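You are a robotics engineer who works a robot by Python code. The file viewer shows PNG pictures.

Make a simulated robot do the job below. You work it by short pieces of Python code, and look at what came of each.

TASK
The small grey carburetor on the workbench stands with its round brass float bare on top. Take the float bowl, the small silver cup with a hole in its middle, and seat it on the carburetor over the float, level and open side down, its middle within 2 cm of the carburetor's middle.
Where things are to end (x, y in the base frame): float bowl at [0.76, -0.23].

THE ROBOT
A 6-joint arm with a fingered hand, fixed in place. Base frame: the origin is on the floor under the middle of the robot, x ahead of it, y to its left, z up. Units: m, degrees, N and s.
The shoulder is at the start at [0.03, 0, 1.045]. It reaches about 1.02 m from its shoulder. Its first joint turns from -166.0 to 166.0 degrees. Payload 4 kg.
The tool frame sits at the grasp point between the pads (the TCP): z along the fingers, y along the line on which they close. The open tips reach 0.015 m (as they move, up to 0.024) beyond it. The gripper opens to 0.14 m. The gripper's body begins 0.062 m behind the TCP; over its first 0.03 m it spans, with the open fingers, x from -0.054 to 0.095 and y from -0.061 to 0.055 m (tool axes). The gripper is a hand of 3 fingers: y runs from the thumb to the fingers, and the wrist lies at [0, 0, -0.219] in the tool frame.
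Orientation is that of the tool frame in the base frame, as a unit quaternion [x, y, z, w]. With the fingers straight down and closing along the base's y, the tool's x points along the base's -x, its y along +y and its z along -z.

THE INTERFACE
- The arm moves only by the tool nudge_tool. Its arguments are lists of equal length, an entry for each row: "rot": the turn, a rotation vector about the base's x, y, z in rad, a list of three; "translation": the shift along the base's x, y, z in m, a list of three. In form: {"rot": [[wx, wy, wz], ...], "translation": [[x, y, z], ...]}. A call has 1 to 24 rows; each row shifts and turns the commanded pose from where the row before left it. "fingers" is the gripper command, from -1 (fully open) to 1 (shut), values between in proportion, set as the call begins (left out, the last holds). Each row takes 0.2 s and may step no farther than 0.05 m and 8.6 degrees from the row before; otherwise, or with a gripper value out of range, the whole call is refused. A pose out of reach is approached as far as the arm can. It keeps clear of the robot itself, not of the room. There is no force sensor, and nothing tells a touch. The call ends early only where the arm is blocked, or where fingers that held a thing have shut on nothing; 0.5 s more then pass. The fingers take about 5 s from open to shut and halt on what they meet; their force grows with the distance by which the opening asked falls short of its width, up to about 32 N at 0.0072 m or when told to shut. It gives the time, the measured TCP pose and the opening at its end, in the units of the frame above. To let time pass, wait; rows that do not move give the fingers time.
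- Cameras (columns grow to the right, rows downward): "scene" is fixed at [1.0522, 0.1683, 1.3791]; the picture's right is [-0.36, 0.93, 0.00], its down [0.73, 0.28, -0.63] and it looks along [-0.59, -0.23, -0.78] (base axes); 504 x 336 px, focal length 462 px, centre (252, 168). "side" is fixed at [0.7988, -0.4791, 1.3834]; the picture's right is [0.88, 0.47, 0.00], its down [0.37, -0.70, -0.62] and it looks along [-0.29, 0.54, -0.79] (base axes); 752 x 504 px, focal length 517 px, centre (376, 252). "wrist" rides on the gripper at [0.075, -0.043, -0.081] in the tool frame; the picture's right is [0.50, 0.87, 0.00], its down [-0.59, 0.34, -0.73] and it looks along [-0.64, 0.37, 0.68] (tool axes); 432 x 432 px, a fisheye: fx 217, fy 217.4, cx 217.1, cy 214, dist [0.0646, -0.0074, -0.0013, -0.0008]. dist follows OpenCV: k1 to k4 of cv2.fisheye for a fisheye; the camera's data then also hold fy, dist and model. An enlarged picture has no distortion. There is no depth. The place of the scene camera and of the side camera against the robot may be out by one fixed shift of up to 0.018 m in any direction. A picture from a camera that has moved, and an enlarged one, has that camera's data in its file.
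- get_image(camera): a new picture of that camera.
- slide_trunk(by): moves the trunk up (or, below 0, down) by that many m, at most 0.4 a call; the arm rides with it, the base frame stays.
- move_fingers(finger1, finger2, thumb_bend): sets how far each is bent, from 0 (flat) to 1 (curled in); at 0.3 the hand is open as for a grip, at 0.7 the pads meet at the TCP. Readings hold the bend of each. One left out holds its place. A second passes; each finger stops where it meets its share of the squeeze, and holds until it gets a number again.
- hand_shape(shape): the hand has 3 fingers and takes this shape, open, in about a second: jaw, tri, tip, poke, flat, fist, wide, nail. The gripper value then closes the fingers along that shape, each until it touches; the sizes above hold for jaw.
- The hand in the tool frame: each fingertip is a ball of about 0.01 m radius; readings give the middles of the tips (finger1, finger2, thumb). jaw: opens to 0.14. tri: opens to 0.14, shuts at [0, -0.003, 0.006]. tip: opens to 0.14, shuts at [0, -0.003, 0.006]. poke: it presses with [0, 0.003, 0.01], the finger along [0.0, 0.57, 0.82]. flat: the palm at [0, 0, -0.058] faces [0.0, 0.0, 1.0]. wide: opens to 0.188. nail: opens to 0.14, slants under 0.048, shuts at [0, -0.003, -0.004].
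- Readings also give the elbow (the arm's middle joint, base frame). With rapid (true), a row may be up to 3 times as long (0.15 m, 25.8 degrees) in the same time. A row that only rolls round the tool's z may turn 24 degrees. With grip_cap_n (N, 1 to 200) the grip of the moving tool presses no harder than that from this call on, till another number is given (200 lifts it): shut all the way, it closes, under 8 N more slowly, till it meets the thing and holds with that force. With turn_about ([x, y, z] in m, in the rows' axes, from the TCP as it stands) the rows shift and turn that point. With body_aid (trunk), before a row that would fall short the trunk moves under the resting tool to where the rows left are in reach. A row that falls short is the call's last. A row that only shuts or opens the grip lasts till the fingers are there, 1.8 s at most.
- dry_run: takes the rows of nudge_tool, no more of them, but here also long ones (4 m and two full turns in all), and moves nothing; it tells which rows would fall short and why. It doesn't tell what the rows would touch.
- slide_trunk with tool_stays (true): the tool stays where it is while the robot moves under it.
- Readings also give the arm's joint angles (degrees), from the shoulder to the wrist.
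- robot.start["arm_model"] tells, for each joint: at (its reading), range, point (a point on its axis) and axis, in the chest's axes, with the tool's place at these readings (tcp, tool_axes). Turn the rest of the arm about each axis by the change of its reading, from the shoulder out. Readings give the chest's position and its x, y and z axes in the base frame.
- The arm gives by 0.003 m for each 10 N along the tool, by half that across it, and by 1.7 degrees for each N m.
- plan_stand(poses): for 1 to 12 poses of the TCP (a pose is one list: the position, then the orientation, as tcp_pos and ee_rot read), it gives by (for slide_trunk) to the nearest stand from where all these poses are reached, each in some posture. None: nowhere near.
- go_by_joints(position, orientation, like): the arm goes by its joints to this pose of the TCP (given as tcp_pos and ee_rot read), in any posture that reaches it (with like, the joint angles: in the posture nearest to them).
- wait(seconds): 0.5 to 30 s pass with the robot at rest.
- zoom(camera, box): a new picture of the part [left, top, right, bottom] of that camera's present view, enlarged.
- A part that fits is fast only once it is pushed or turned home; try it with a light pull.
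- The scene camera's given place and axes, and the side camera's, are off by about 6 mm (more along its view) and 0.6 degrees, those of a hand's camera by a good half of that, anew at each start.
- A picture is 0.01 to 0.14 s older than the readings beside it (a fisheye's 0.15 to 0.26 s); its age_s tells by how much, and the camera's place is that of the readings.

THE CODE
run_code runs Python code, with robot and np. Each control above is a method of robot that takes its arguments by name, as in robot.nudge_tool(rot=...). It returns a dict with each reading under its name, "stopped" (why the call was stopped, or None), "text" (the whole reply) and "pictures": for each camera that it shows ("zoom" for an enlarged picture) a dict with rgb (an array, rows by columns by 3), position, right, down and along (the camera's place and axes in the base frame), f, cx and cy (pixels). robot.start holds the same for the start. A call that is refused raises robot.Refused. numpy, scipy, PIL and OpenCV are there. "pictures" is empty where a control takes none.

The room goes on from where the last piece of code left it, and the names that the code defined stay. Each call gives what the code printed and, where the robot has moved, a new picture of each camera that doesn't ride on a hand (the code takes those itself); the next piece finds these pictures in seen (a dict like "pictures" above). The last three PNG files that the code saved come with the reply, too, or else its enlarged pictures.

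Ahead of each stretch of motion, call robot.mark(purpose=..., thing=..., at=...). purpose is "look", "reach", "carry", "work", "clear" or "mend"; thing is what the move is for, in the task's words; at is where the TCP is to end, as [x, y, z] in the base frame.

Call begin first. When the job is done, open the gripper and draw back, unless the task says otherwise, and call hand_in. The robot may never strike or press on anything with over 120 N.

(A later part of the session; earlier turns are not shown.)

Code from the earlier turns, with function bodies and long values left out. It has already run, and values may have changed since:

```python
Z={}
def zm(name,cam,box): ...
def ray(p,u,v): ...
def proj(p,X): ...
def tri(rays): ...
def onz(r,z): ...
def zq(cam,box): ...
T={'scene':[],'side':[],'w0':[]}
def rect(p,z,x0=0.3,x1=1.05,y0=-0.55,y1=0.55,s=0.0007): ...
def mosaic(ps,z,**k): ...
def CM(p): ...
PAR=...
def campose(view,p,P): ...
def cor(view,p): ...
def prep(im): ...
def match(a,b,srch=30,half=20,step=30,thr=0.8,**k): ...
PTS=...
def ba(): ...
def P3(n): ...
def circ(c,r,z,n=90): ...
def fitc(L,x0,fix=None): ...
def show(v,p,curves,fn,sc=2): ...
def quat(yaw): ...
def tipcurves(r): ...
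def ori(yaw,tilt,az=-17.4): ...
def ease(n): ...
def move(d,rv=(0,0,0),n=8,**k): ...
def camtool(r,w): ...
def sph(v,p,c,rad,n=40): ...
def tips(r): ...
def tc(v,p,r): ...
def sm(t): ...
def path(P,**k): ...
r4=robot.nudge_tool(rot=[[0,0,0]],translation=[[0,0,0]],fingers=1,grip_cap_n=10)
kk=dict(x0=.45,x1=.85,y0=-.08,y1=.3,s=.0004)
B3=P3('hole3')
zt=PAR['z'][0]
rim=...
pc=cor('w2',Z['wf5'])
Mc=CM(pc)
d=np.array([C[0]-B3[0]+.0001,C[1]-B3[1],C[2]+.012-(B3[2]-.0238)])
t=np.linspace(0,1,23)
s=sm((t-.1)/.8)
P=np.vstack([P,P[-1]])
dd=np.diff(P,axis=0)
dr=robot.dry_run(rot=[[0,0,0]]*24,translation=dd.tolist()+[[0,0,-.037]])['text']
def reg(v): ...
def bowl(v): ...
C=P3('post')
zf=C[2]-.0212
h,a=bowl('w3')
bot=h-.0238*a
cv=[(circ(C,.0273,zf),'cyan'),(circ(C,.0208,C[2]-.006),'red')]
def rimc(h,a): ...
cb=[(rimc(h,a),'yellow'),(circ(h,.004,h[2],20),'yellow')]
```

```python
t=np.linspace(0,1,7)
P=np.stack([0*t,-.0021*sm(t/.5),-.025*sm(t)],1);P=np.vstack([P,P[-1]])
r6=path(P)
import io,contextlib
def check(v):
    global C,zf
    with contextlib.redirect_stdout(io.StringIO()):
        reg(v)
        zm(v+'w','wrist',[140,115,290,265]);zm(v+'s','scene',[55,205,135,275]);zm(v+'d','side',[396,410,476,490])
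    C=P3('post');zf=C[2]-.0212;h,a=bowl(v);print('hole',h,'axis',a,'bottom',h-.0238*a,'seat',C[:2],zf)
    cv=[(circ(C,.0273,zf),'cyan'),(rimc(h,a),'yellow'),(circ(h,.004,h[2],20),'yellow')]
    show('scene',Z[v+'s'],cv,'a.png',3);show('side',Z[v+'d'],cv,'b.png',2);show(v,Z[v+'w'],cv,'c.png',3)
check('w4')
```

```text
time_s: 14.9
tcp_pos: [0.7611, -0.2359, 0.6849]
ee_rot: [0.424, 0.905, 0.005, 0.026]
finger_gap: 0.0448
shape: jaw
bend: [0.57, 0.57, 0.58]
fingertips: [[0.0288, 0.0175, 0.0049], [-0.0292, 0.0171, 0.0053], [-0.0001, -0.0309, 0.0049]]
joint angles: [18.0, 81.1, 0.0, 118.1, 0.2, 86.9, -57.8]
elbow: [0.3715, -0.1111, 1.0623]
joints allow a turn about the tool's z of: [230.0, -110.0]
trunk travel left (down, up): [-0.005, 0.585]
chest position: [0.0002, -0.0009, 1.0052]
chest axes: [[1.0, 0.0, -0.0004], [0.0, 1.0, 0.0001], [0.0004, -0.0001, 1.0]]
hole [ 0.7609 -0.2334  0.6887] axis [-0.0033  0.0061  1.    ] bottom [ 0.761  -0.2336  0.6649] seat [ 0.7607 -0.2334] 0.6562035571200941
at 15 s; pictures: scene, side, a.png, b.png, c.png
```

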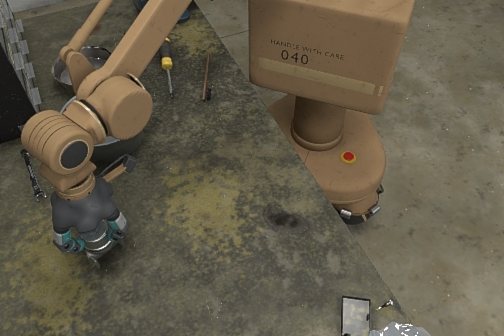

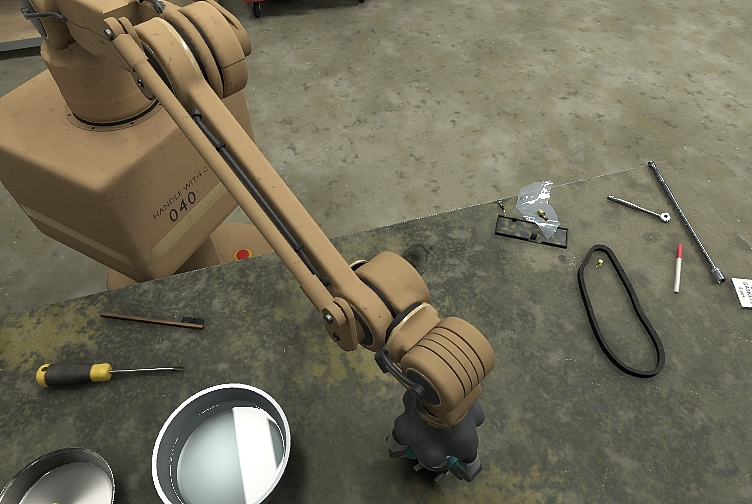

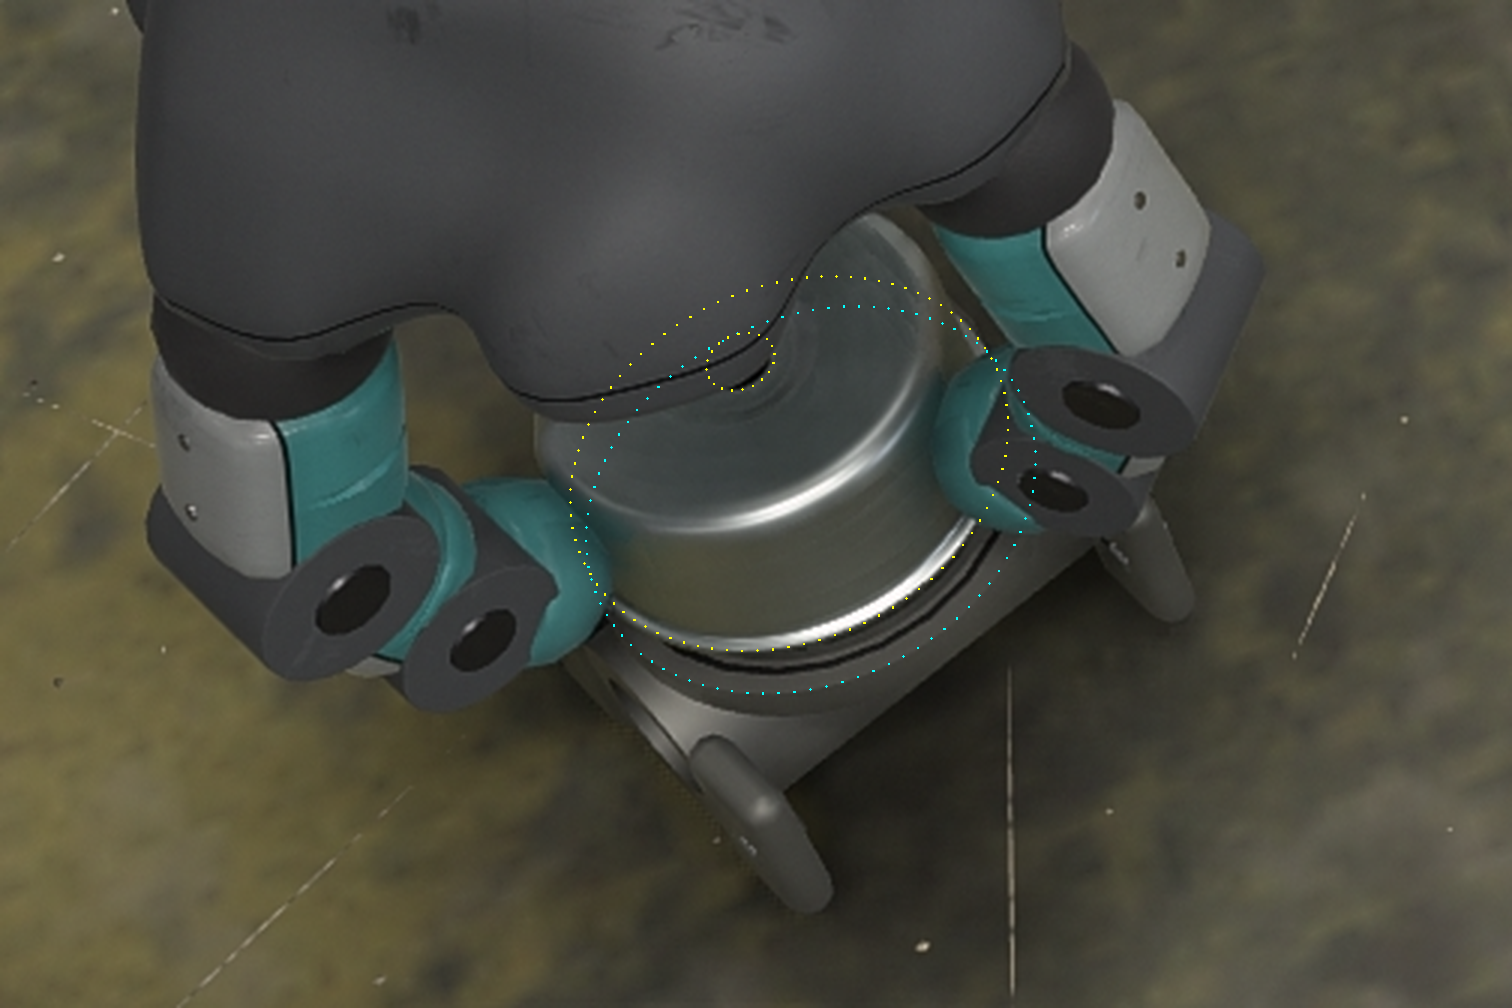

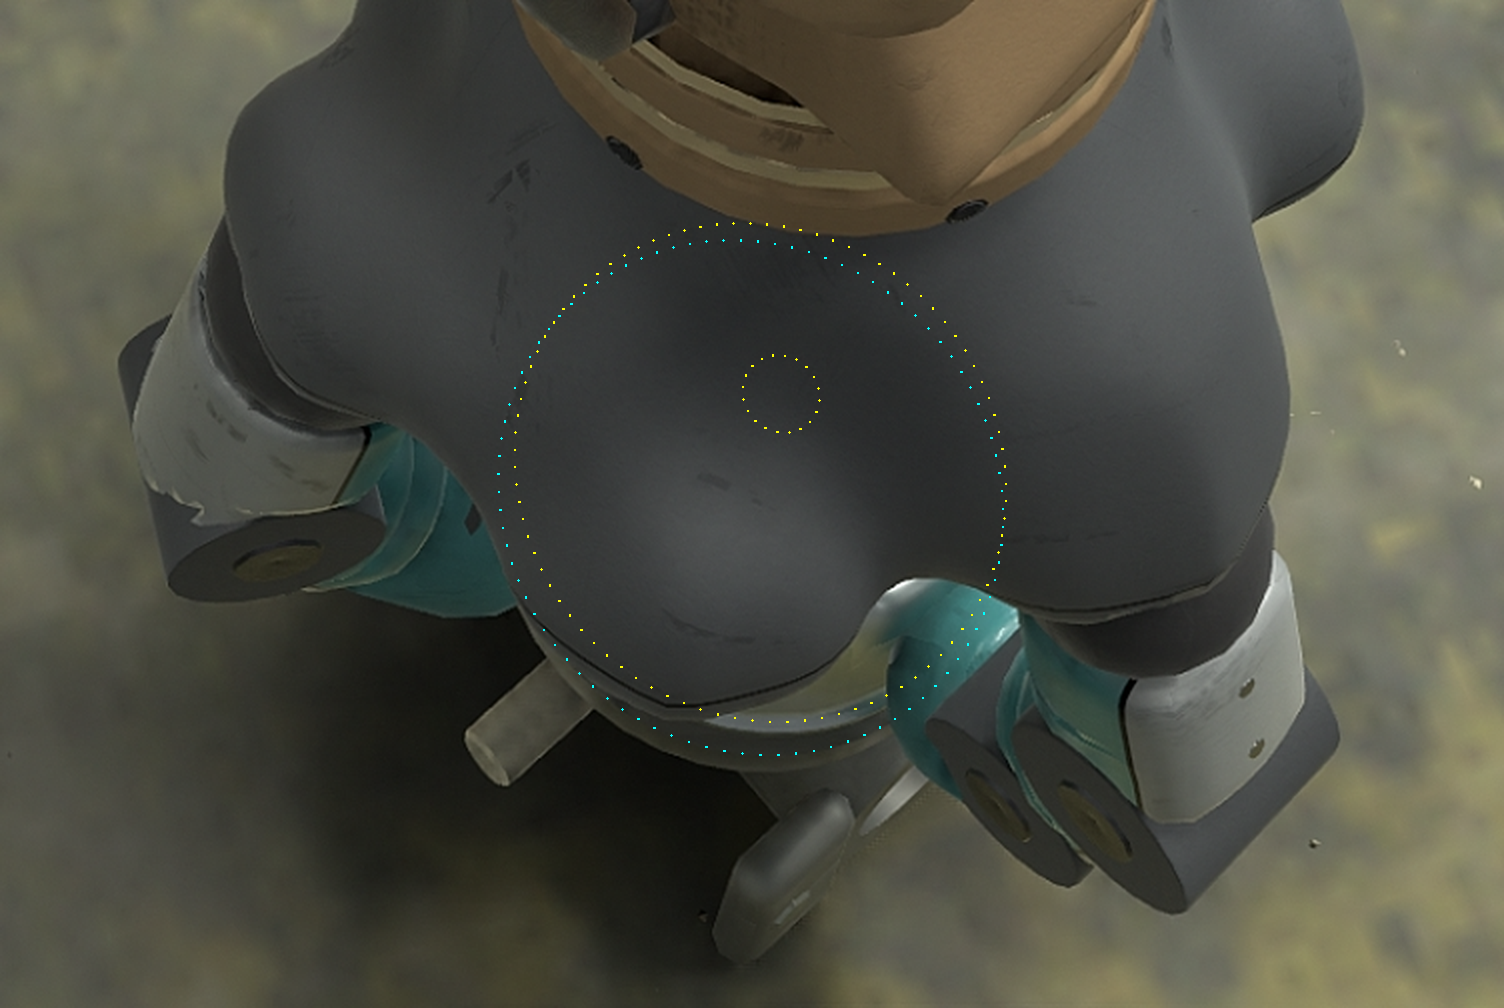

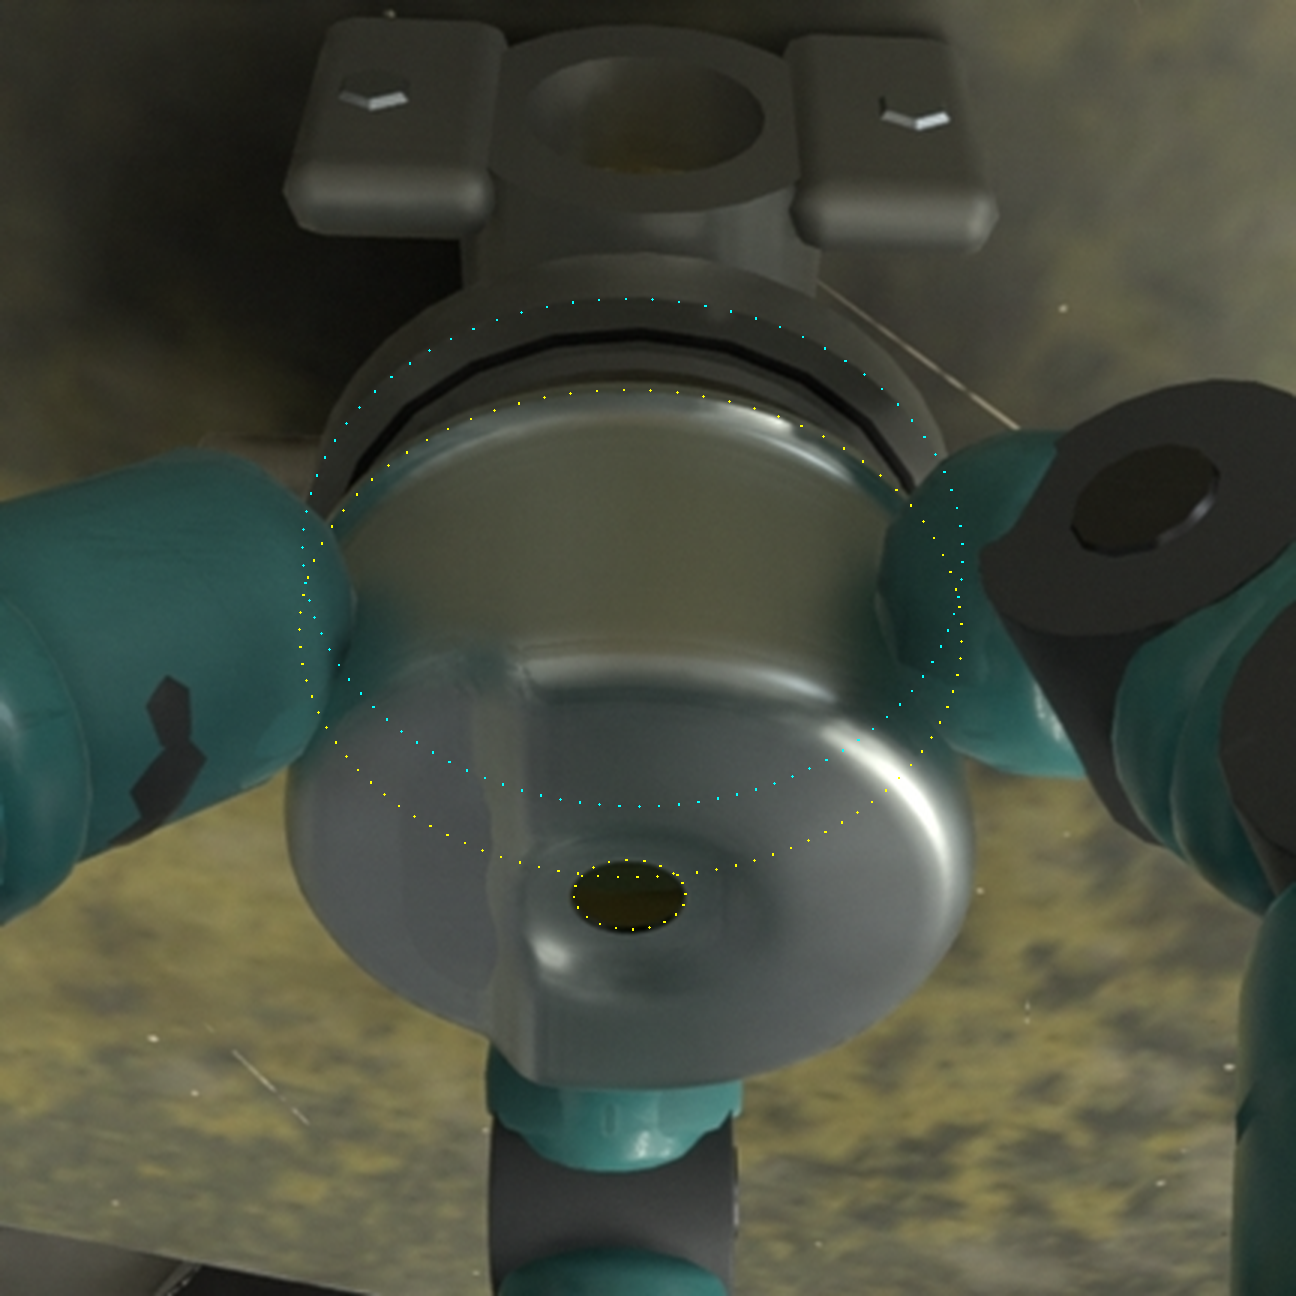

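```python
t=np.linspace(0,1,5)
P=np.stack([-.0003*sm(t/.5),.0002*sm(t/.5),-.0091*sm(t)],1);P=np.vstack([P,P[-1]])
r7=path(P)
check('w5')
```

```text
time_s: 16.0
tcp_pos: [0.7602, -0.2348, 0.6775]
ee_rot: [0.424, 0.905, 0.005, 0.026]
finger_gap: 0.0453
shape: jaw
bend: [0.57, 0.57, 0.58]
fingertips: [[0.0288, 0.0175, 0.0049], [-0.0292, 0.0171, 0.0053], [0.0004, -0.0315, 0.0049]]
joint angles: [17.9, 81.6, 0.0, 118.8, 0.2, 86.9, -57.7]
elbow: [0.3736, -0.1108, 1.0601]
joints allow a turn about the tool's z of: [230.0, -110.0]
trunk travel left (down, up): [-0.005, 0.585]
chest position: [0.0002, -0.0008, 1.0052]
chest axes: [[1.0, 0.0, -0.0004], [0.0, 1.0, 0.0], [0.0004, 0.0, 1.0]]
hole [ 0.7599 -0.233   0.6812] axis [-0.0033  0.0061  1.    ] bottom [ 0.76   -0.2331  0.6574] seat [ 0.7606 -0.2333] 0.6561028417666257
at 16 s; pictures: scene, side, a.png, b.png, c.png
```

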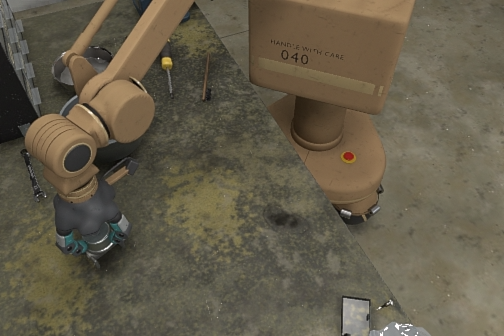

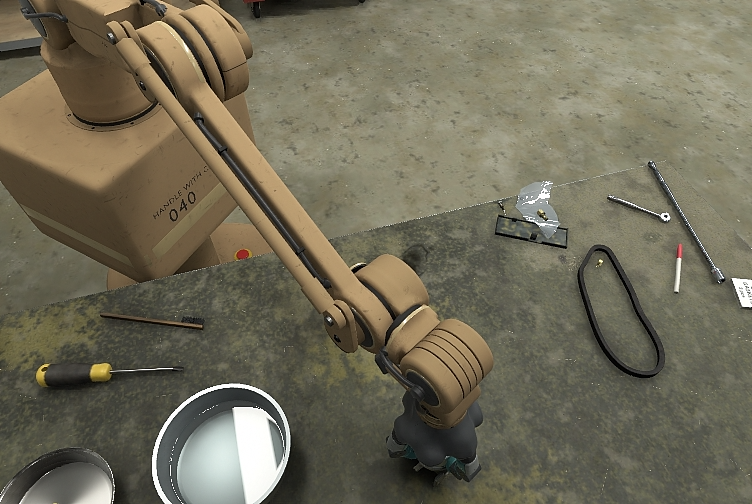

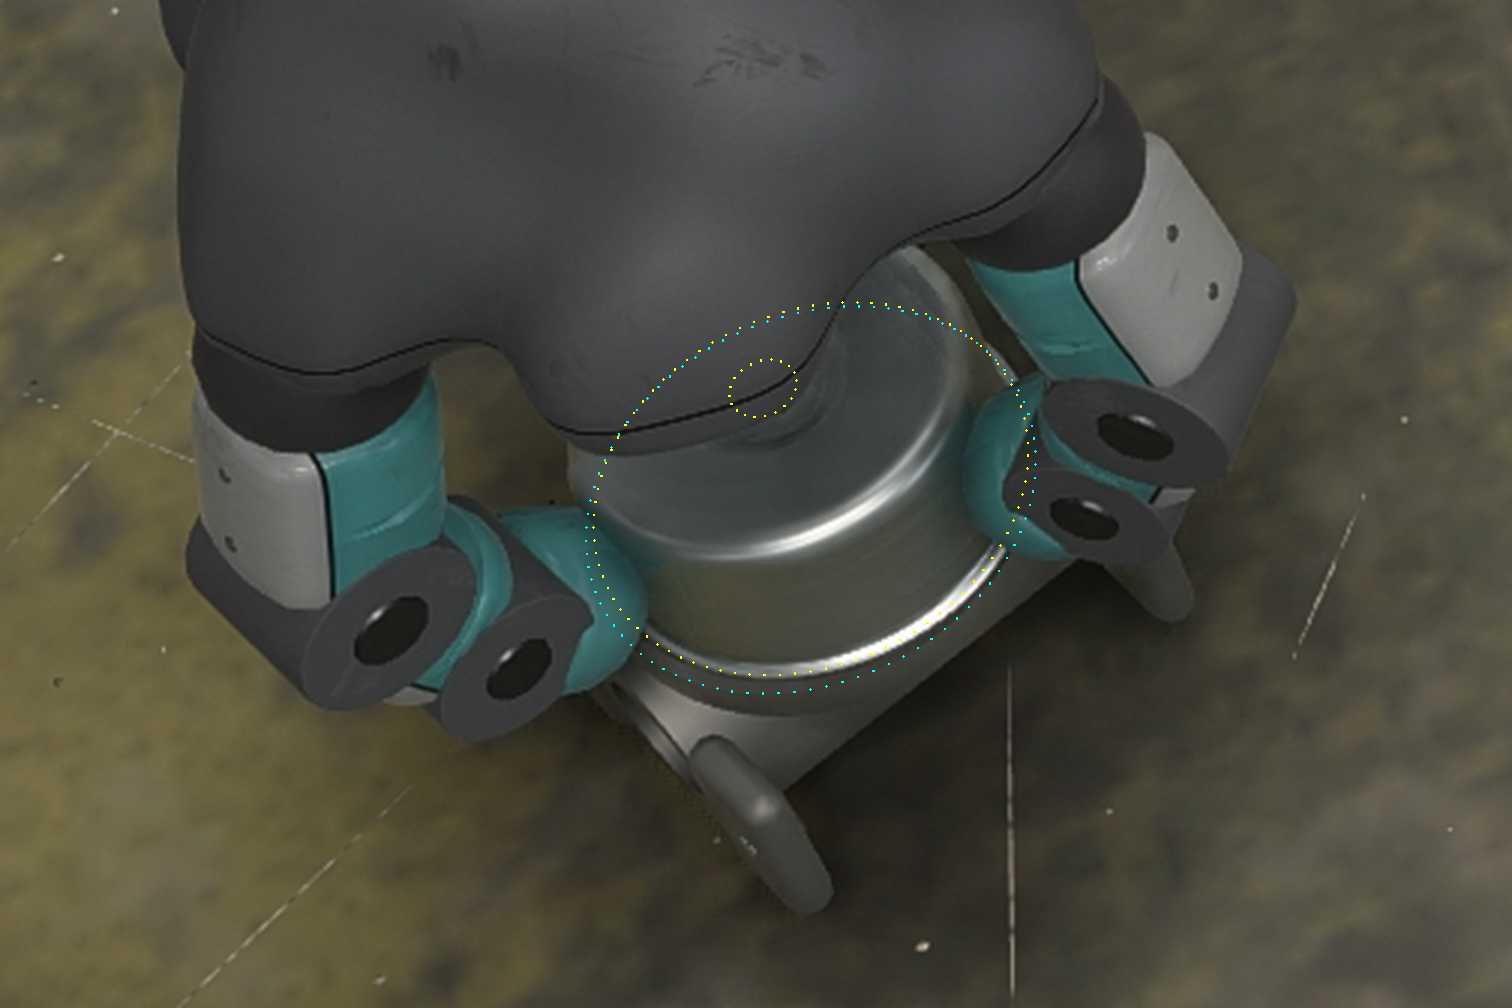

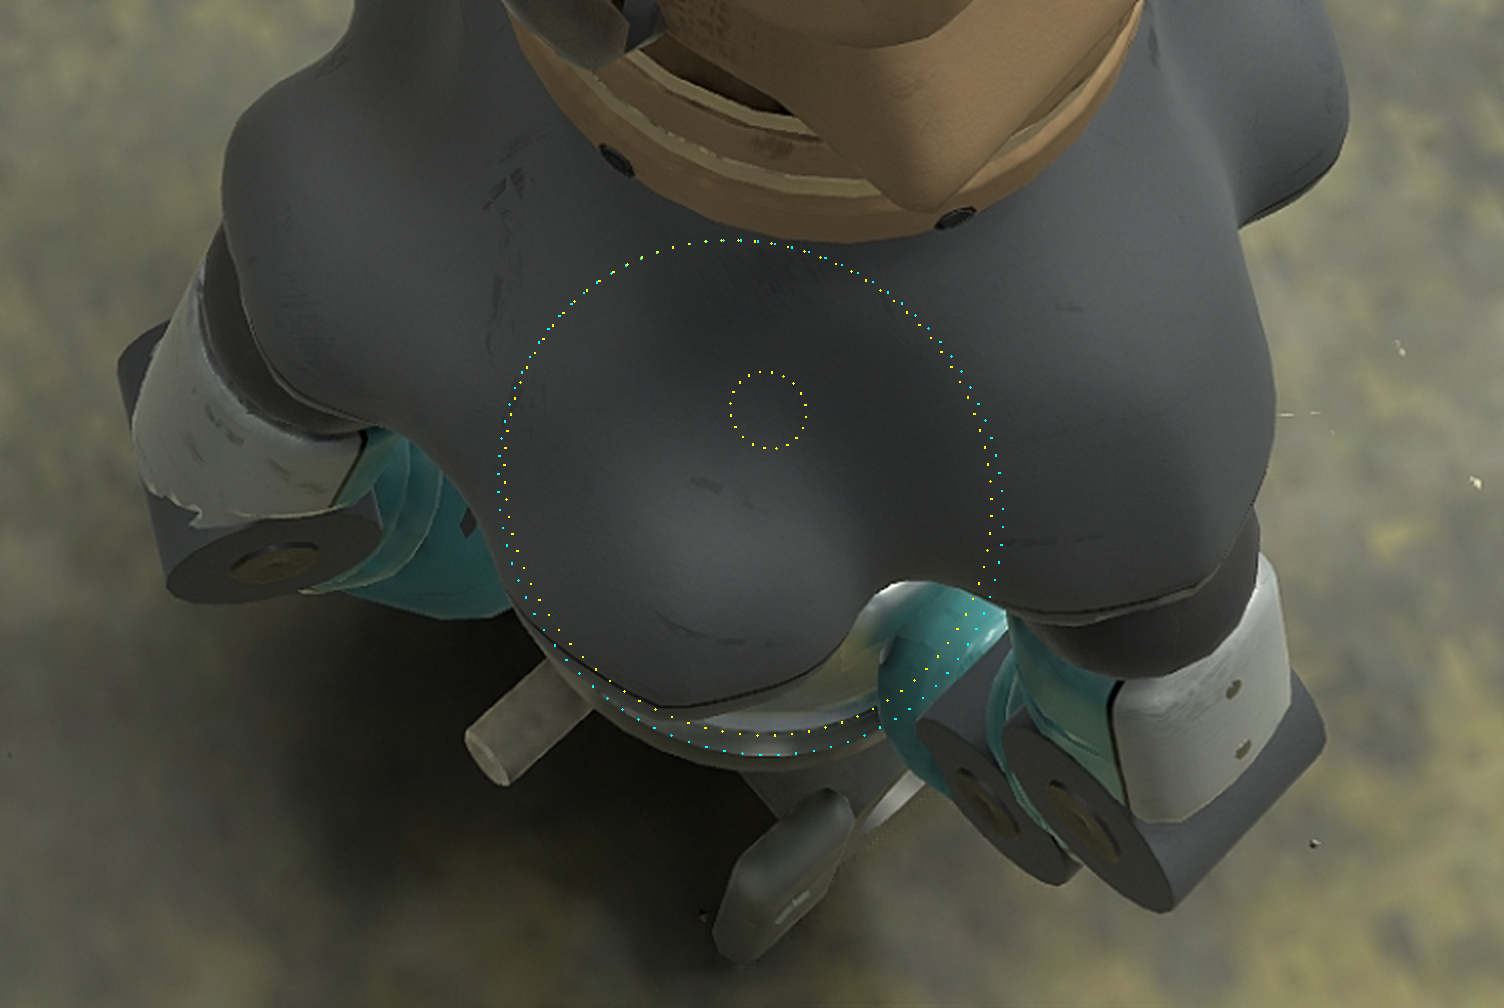

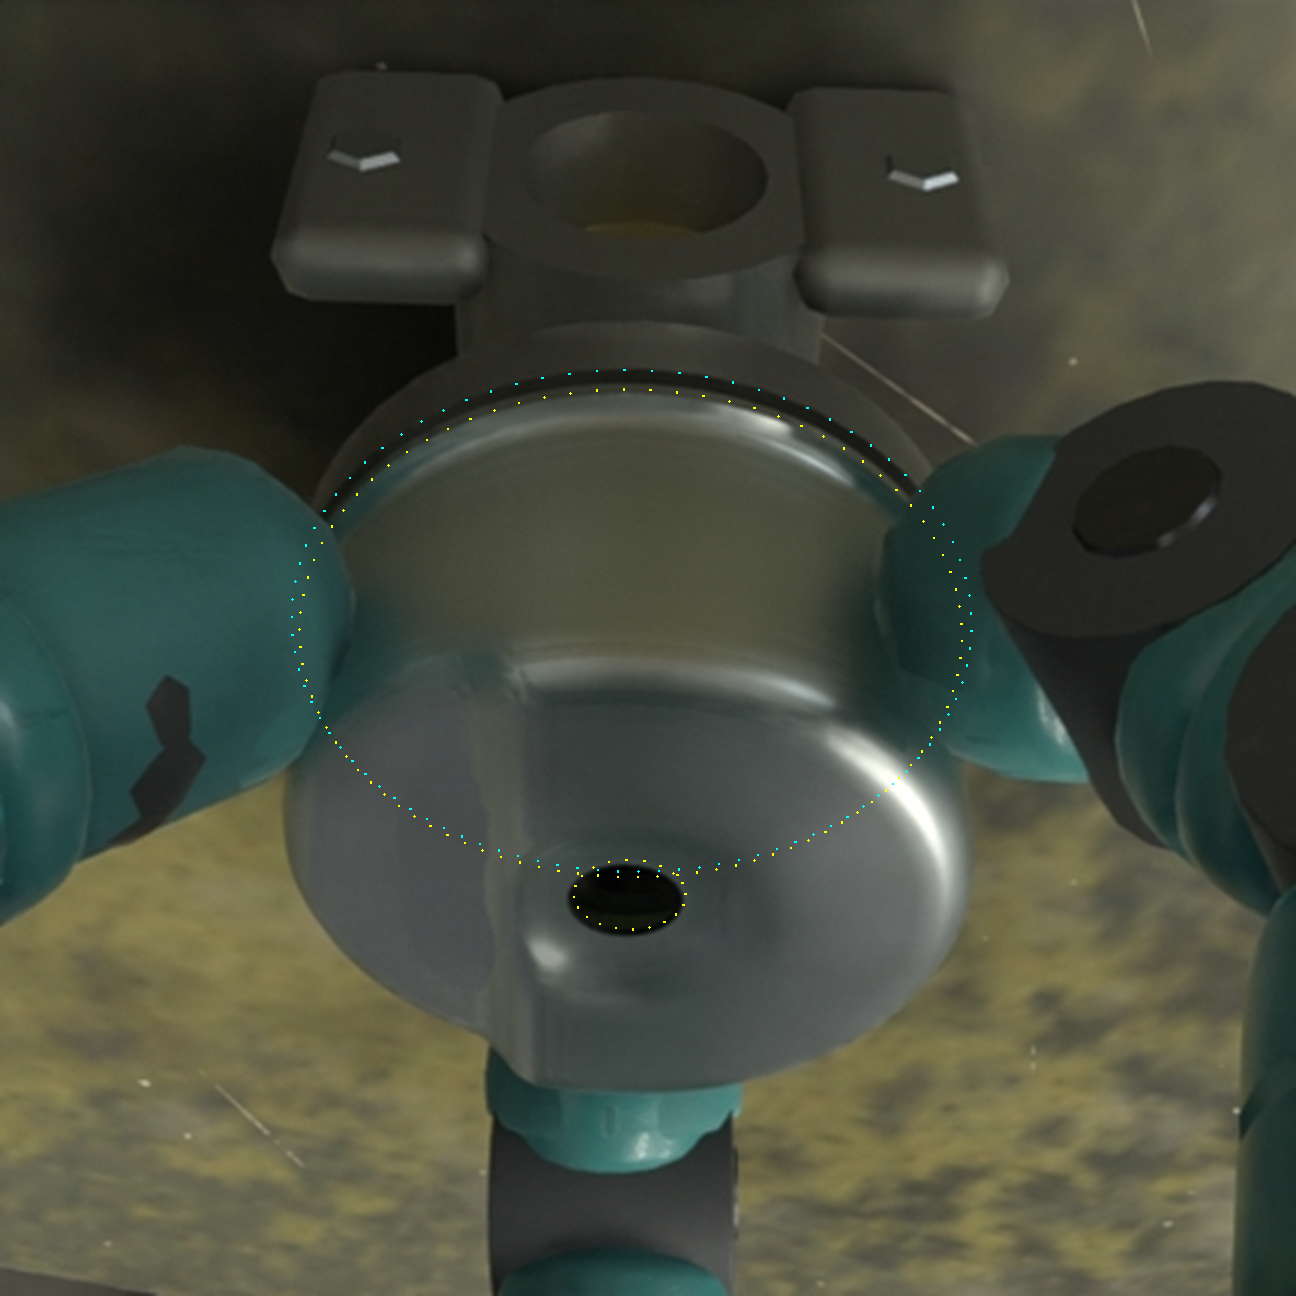

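```python
robot.mark(purpose='clear',thing='float bowl',at=[.70,-.215,.81])
r8=robot.nudge_tool(rot=[[0,0,0]],translation=[[0,0,0]],fingers=-0.1);print(r8['text'])
if r8['finger_gap']>.066:
    t=np.linspace(0,1,11);s=sm((t-.35)/.65)
    r9=path(np.stack([-.06*s,.02*s,.133*sm(t)],1),fingers=-1)
zm('se','scene',[63,208,135,280]);zm('de','side',[396,410,476,490])
w=robot.get_image(camera='wrist')['pictures']['wrist'];u,v=proj(cor('w6',w),C-[0,0,.015])[0]
zm('we','wrist',[int(u-40),int(v-40),int(u+40),int(v+40)])
cv=[(circ(C,.0273,zf),'cyan'),(np.array([[C[0],C[1],zf+.0238]]),'red')]
show('scene',Z['se'],cv,'a.png',3);show('side',Z['de'],cv,'b.png',2);show('w6',Z['we'],[],'c.png',2)
```

```text
time_s: 17.6
tcp_pos: [0.7602, -0.2348, 0.6775]
ee_rot: [0.424, 0.905, 0.005, 0.026]
finger_gap: 0.0774
shape: jaw
bend: [0.48, 0.48, 0.48]
fingertips: [[0.0422, 0.0251, 0.0043], [-0.0422, 0.0235, 0.0048], [0.0002, -0.0491, 0.0044]]
joint angles: [17.9, 81.7, 0.0, 118.8, 0.2, 86.9, -57.7]
elbow: [0.3736, -0.1108, 1.0601]
joints allow a turn about the tool's z of: [230.0, -110.0]
trunk travel left (down, up): [-0.005, 0.585]
chest position: [0.0002, -0.0008, 1.0052]
chest axes: [[1.0, 0.0, -0.0004], [0.0, 1.0, 0.0], [0.0004, 0.0, 1.0]]
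time_s: 20.0
tcp_pos: [0.7007, -0.215, 0.8094]
ee_rot: [0.423, 0.906, 0.004, 0.028]
finger_gap: 0.1402
shape: jaw
bend: [0.3, 0.3, 0.3]
fingertips: [[0.0701, 0.0399, 0.0063], [-0.0695, 0.0402, 0.0056], [-0.0002, -0.08, 0.0061]]
joint angles: [17.9, 57.0, 0.0, 121.4, 0.2, 86.8, -57.8]
elbow: [0.3192, -0.0951, 1.2049]
joints allow a turn about the tool's z of: [230.0, -110.0]
trunk travel left (down, up): [-0.005, 0.585]
chest position: [0.0001, -0.0008, 1.0051]
chest axes: [[1.0, 0.0, -0.0002], [0.0, 1.0, 0.0], [0.0002, 0.0, 1.0]]
se (336, 504, 3) {'position': array([1.0522, 0.1683, 1.3791]), 'right': array([-0.3588,  0.9334,  0.    ]), 'down': array([ 0.7254,  0.2789, -0.6293]), 'along': array([-0.5874, -0.2258, -0.7772]), 'f': 2154.0, 'cx': 966.0, 'cy': -186.7, 'age_s': 0.057}
de (504, 752, 3) {'position': array([ 0.7988, -0.4791,  1.3834]), 'right': array([0.8821, 0.471 , 0.    ]), 'down': array([ 0.3712, -0.6952, -0.6156]), 'along': array([-0.29  ,  0.543 , -0.7881]), 'f': 3257.2, 'cx': -2.0, 'cy': -995.4, 'age_s': 0.075}
we (432, 432, 3) {'position': array([ 0.6145, -0.1846,  0.8866]), 'right': array([0.3451, 0.9385, 0.0047]), 'down': array([ 0.5966, -0.2233,  0.7708]), 'along': array([ 0.7245, -0.2632, -0.637 ]), 'f': 1080.5, 'cx': 216.4, 'cy': 526.7, 'age_s': 0.207}
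at 20 s; pictures: scene, side, a.png, b.png, c.png
```

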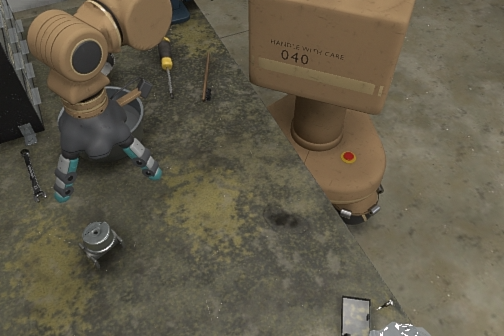

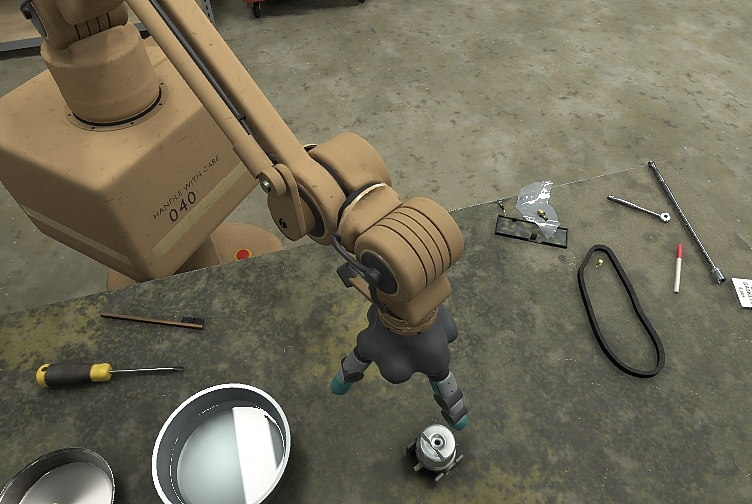

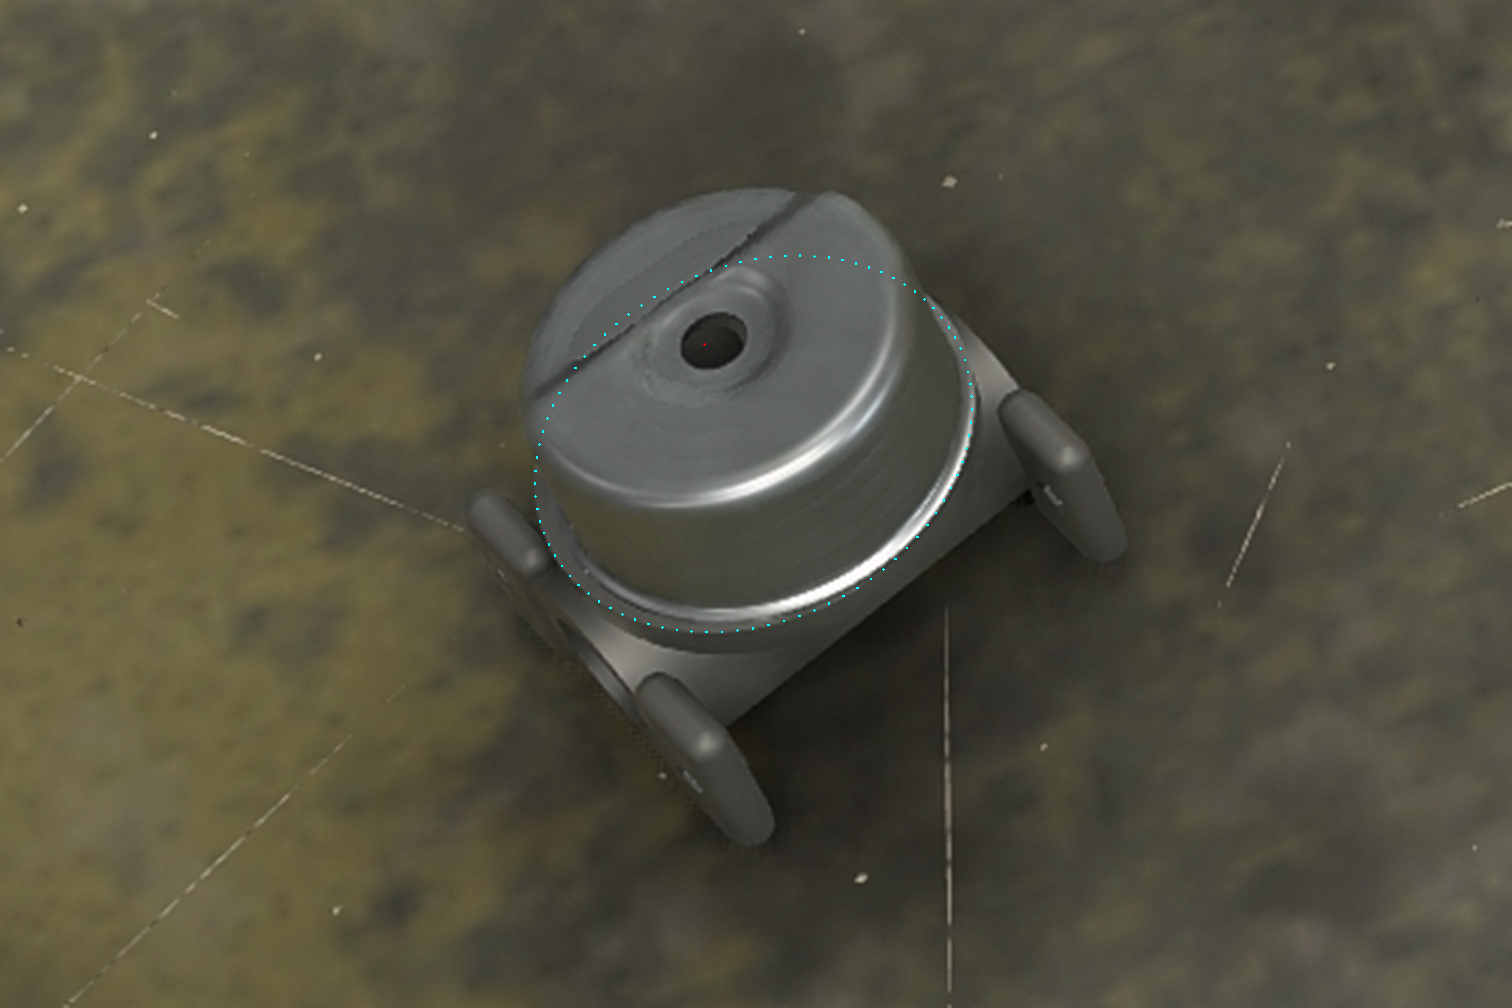

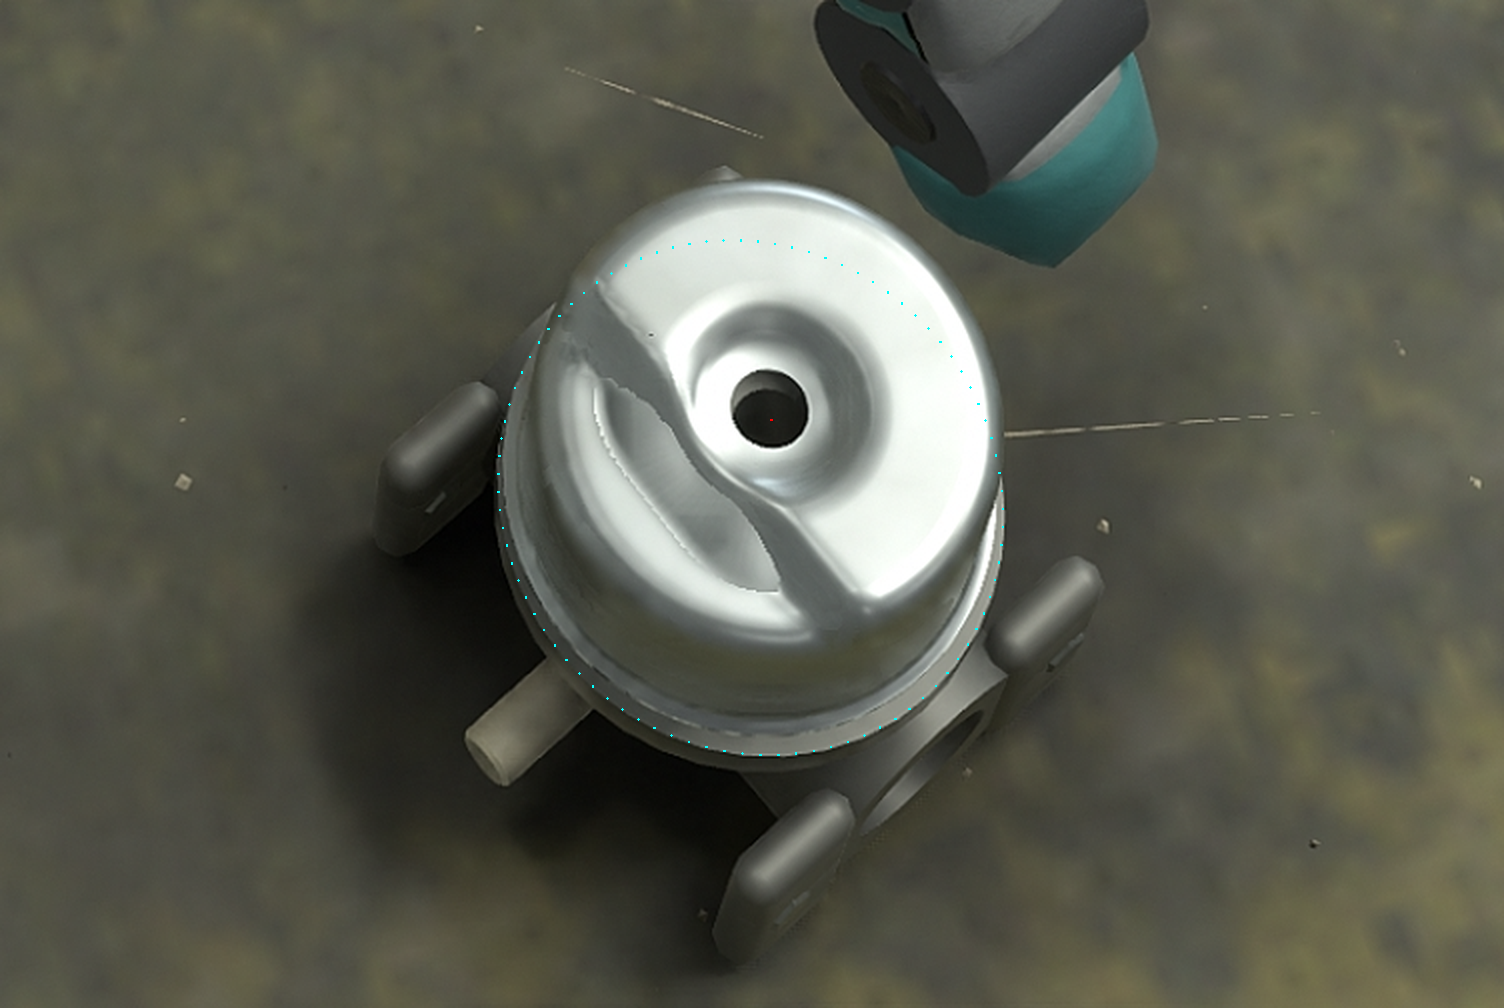

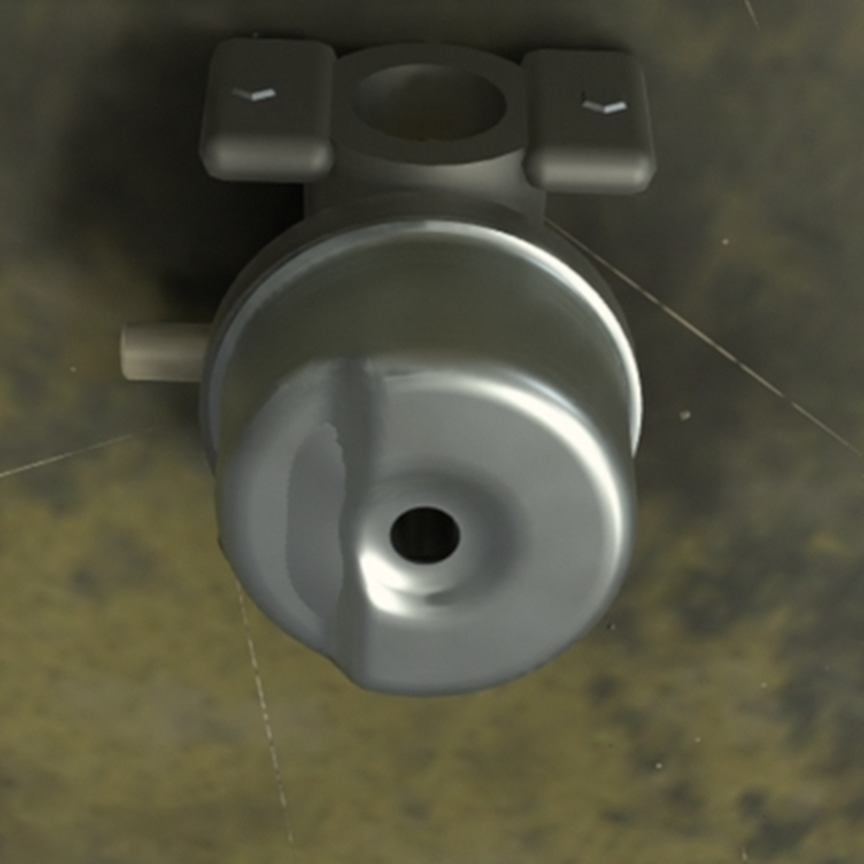

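```python
h,e=tri([ray(cor('scene',Z['se']),714/3,340.5/3),ray(cor('side',Z['de']),770.5/2,409/2)])
print('hole',h,e,'offset mm',1000*(h-C)[:2],'rim above seat mm',1000*(h[2]-.0238-zf))
print(fitc([('side',Z['de'],2,[(504,470),(560,631),(660,713),(770,735),(900,693),(996,510)]),('scene',Z['se'],3,[(553,520),(620,598),(725,620),(850,589),(940,512),(975,400)])],[h[0],h[1],zf,.0265]))
```

```text
hole [ 0.7599 -0.2324  0.6803] [array([-0.0001,  0.    ,  0.    ]), array([ 0.0001, -0.    , -0.    ])] offset mm [-0.662   0.9282] rim above seat mm 0.3727724182287506
(array([ 0.7599, -0.2323,  0.6569,  0.0267]), np.float64(0.0004060679307121666))
at 20 s; pictures: none, as the robot has not moved
```

Request:
hand_in()

```text
Handed in.
```

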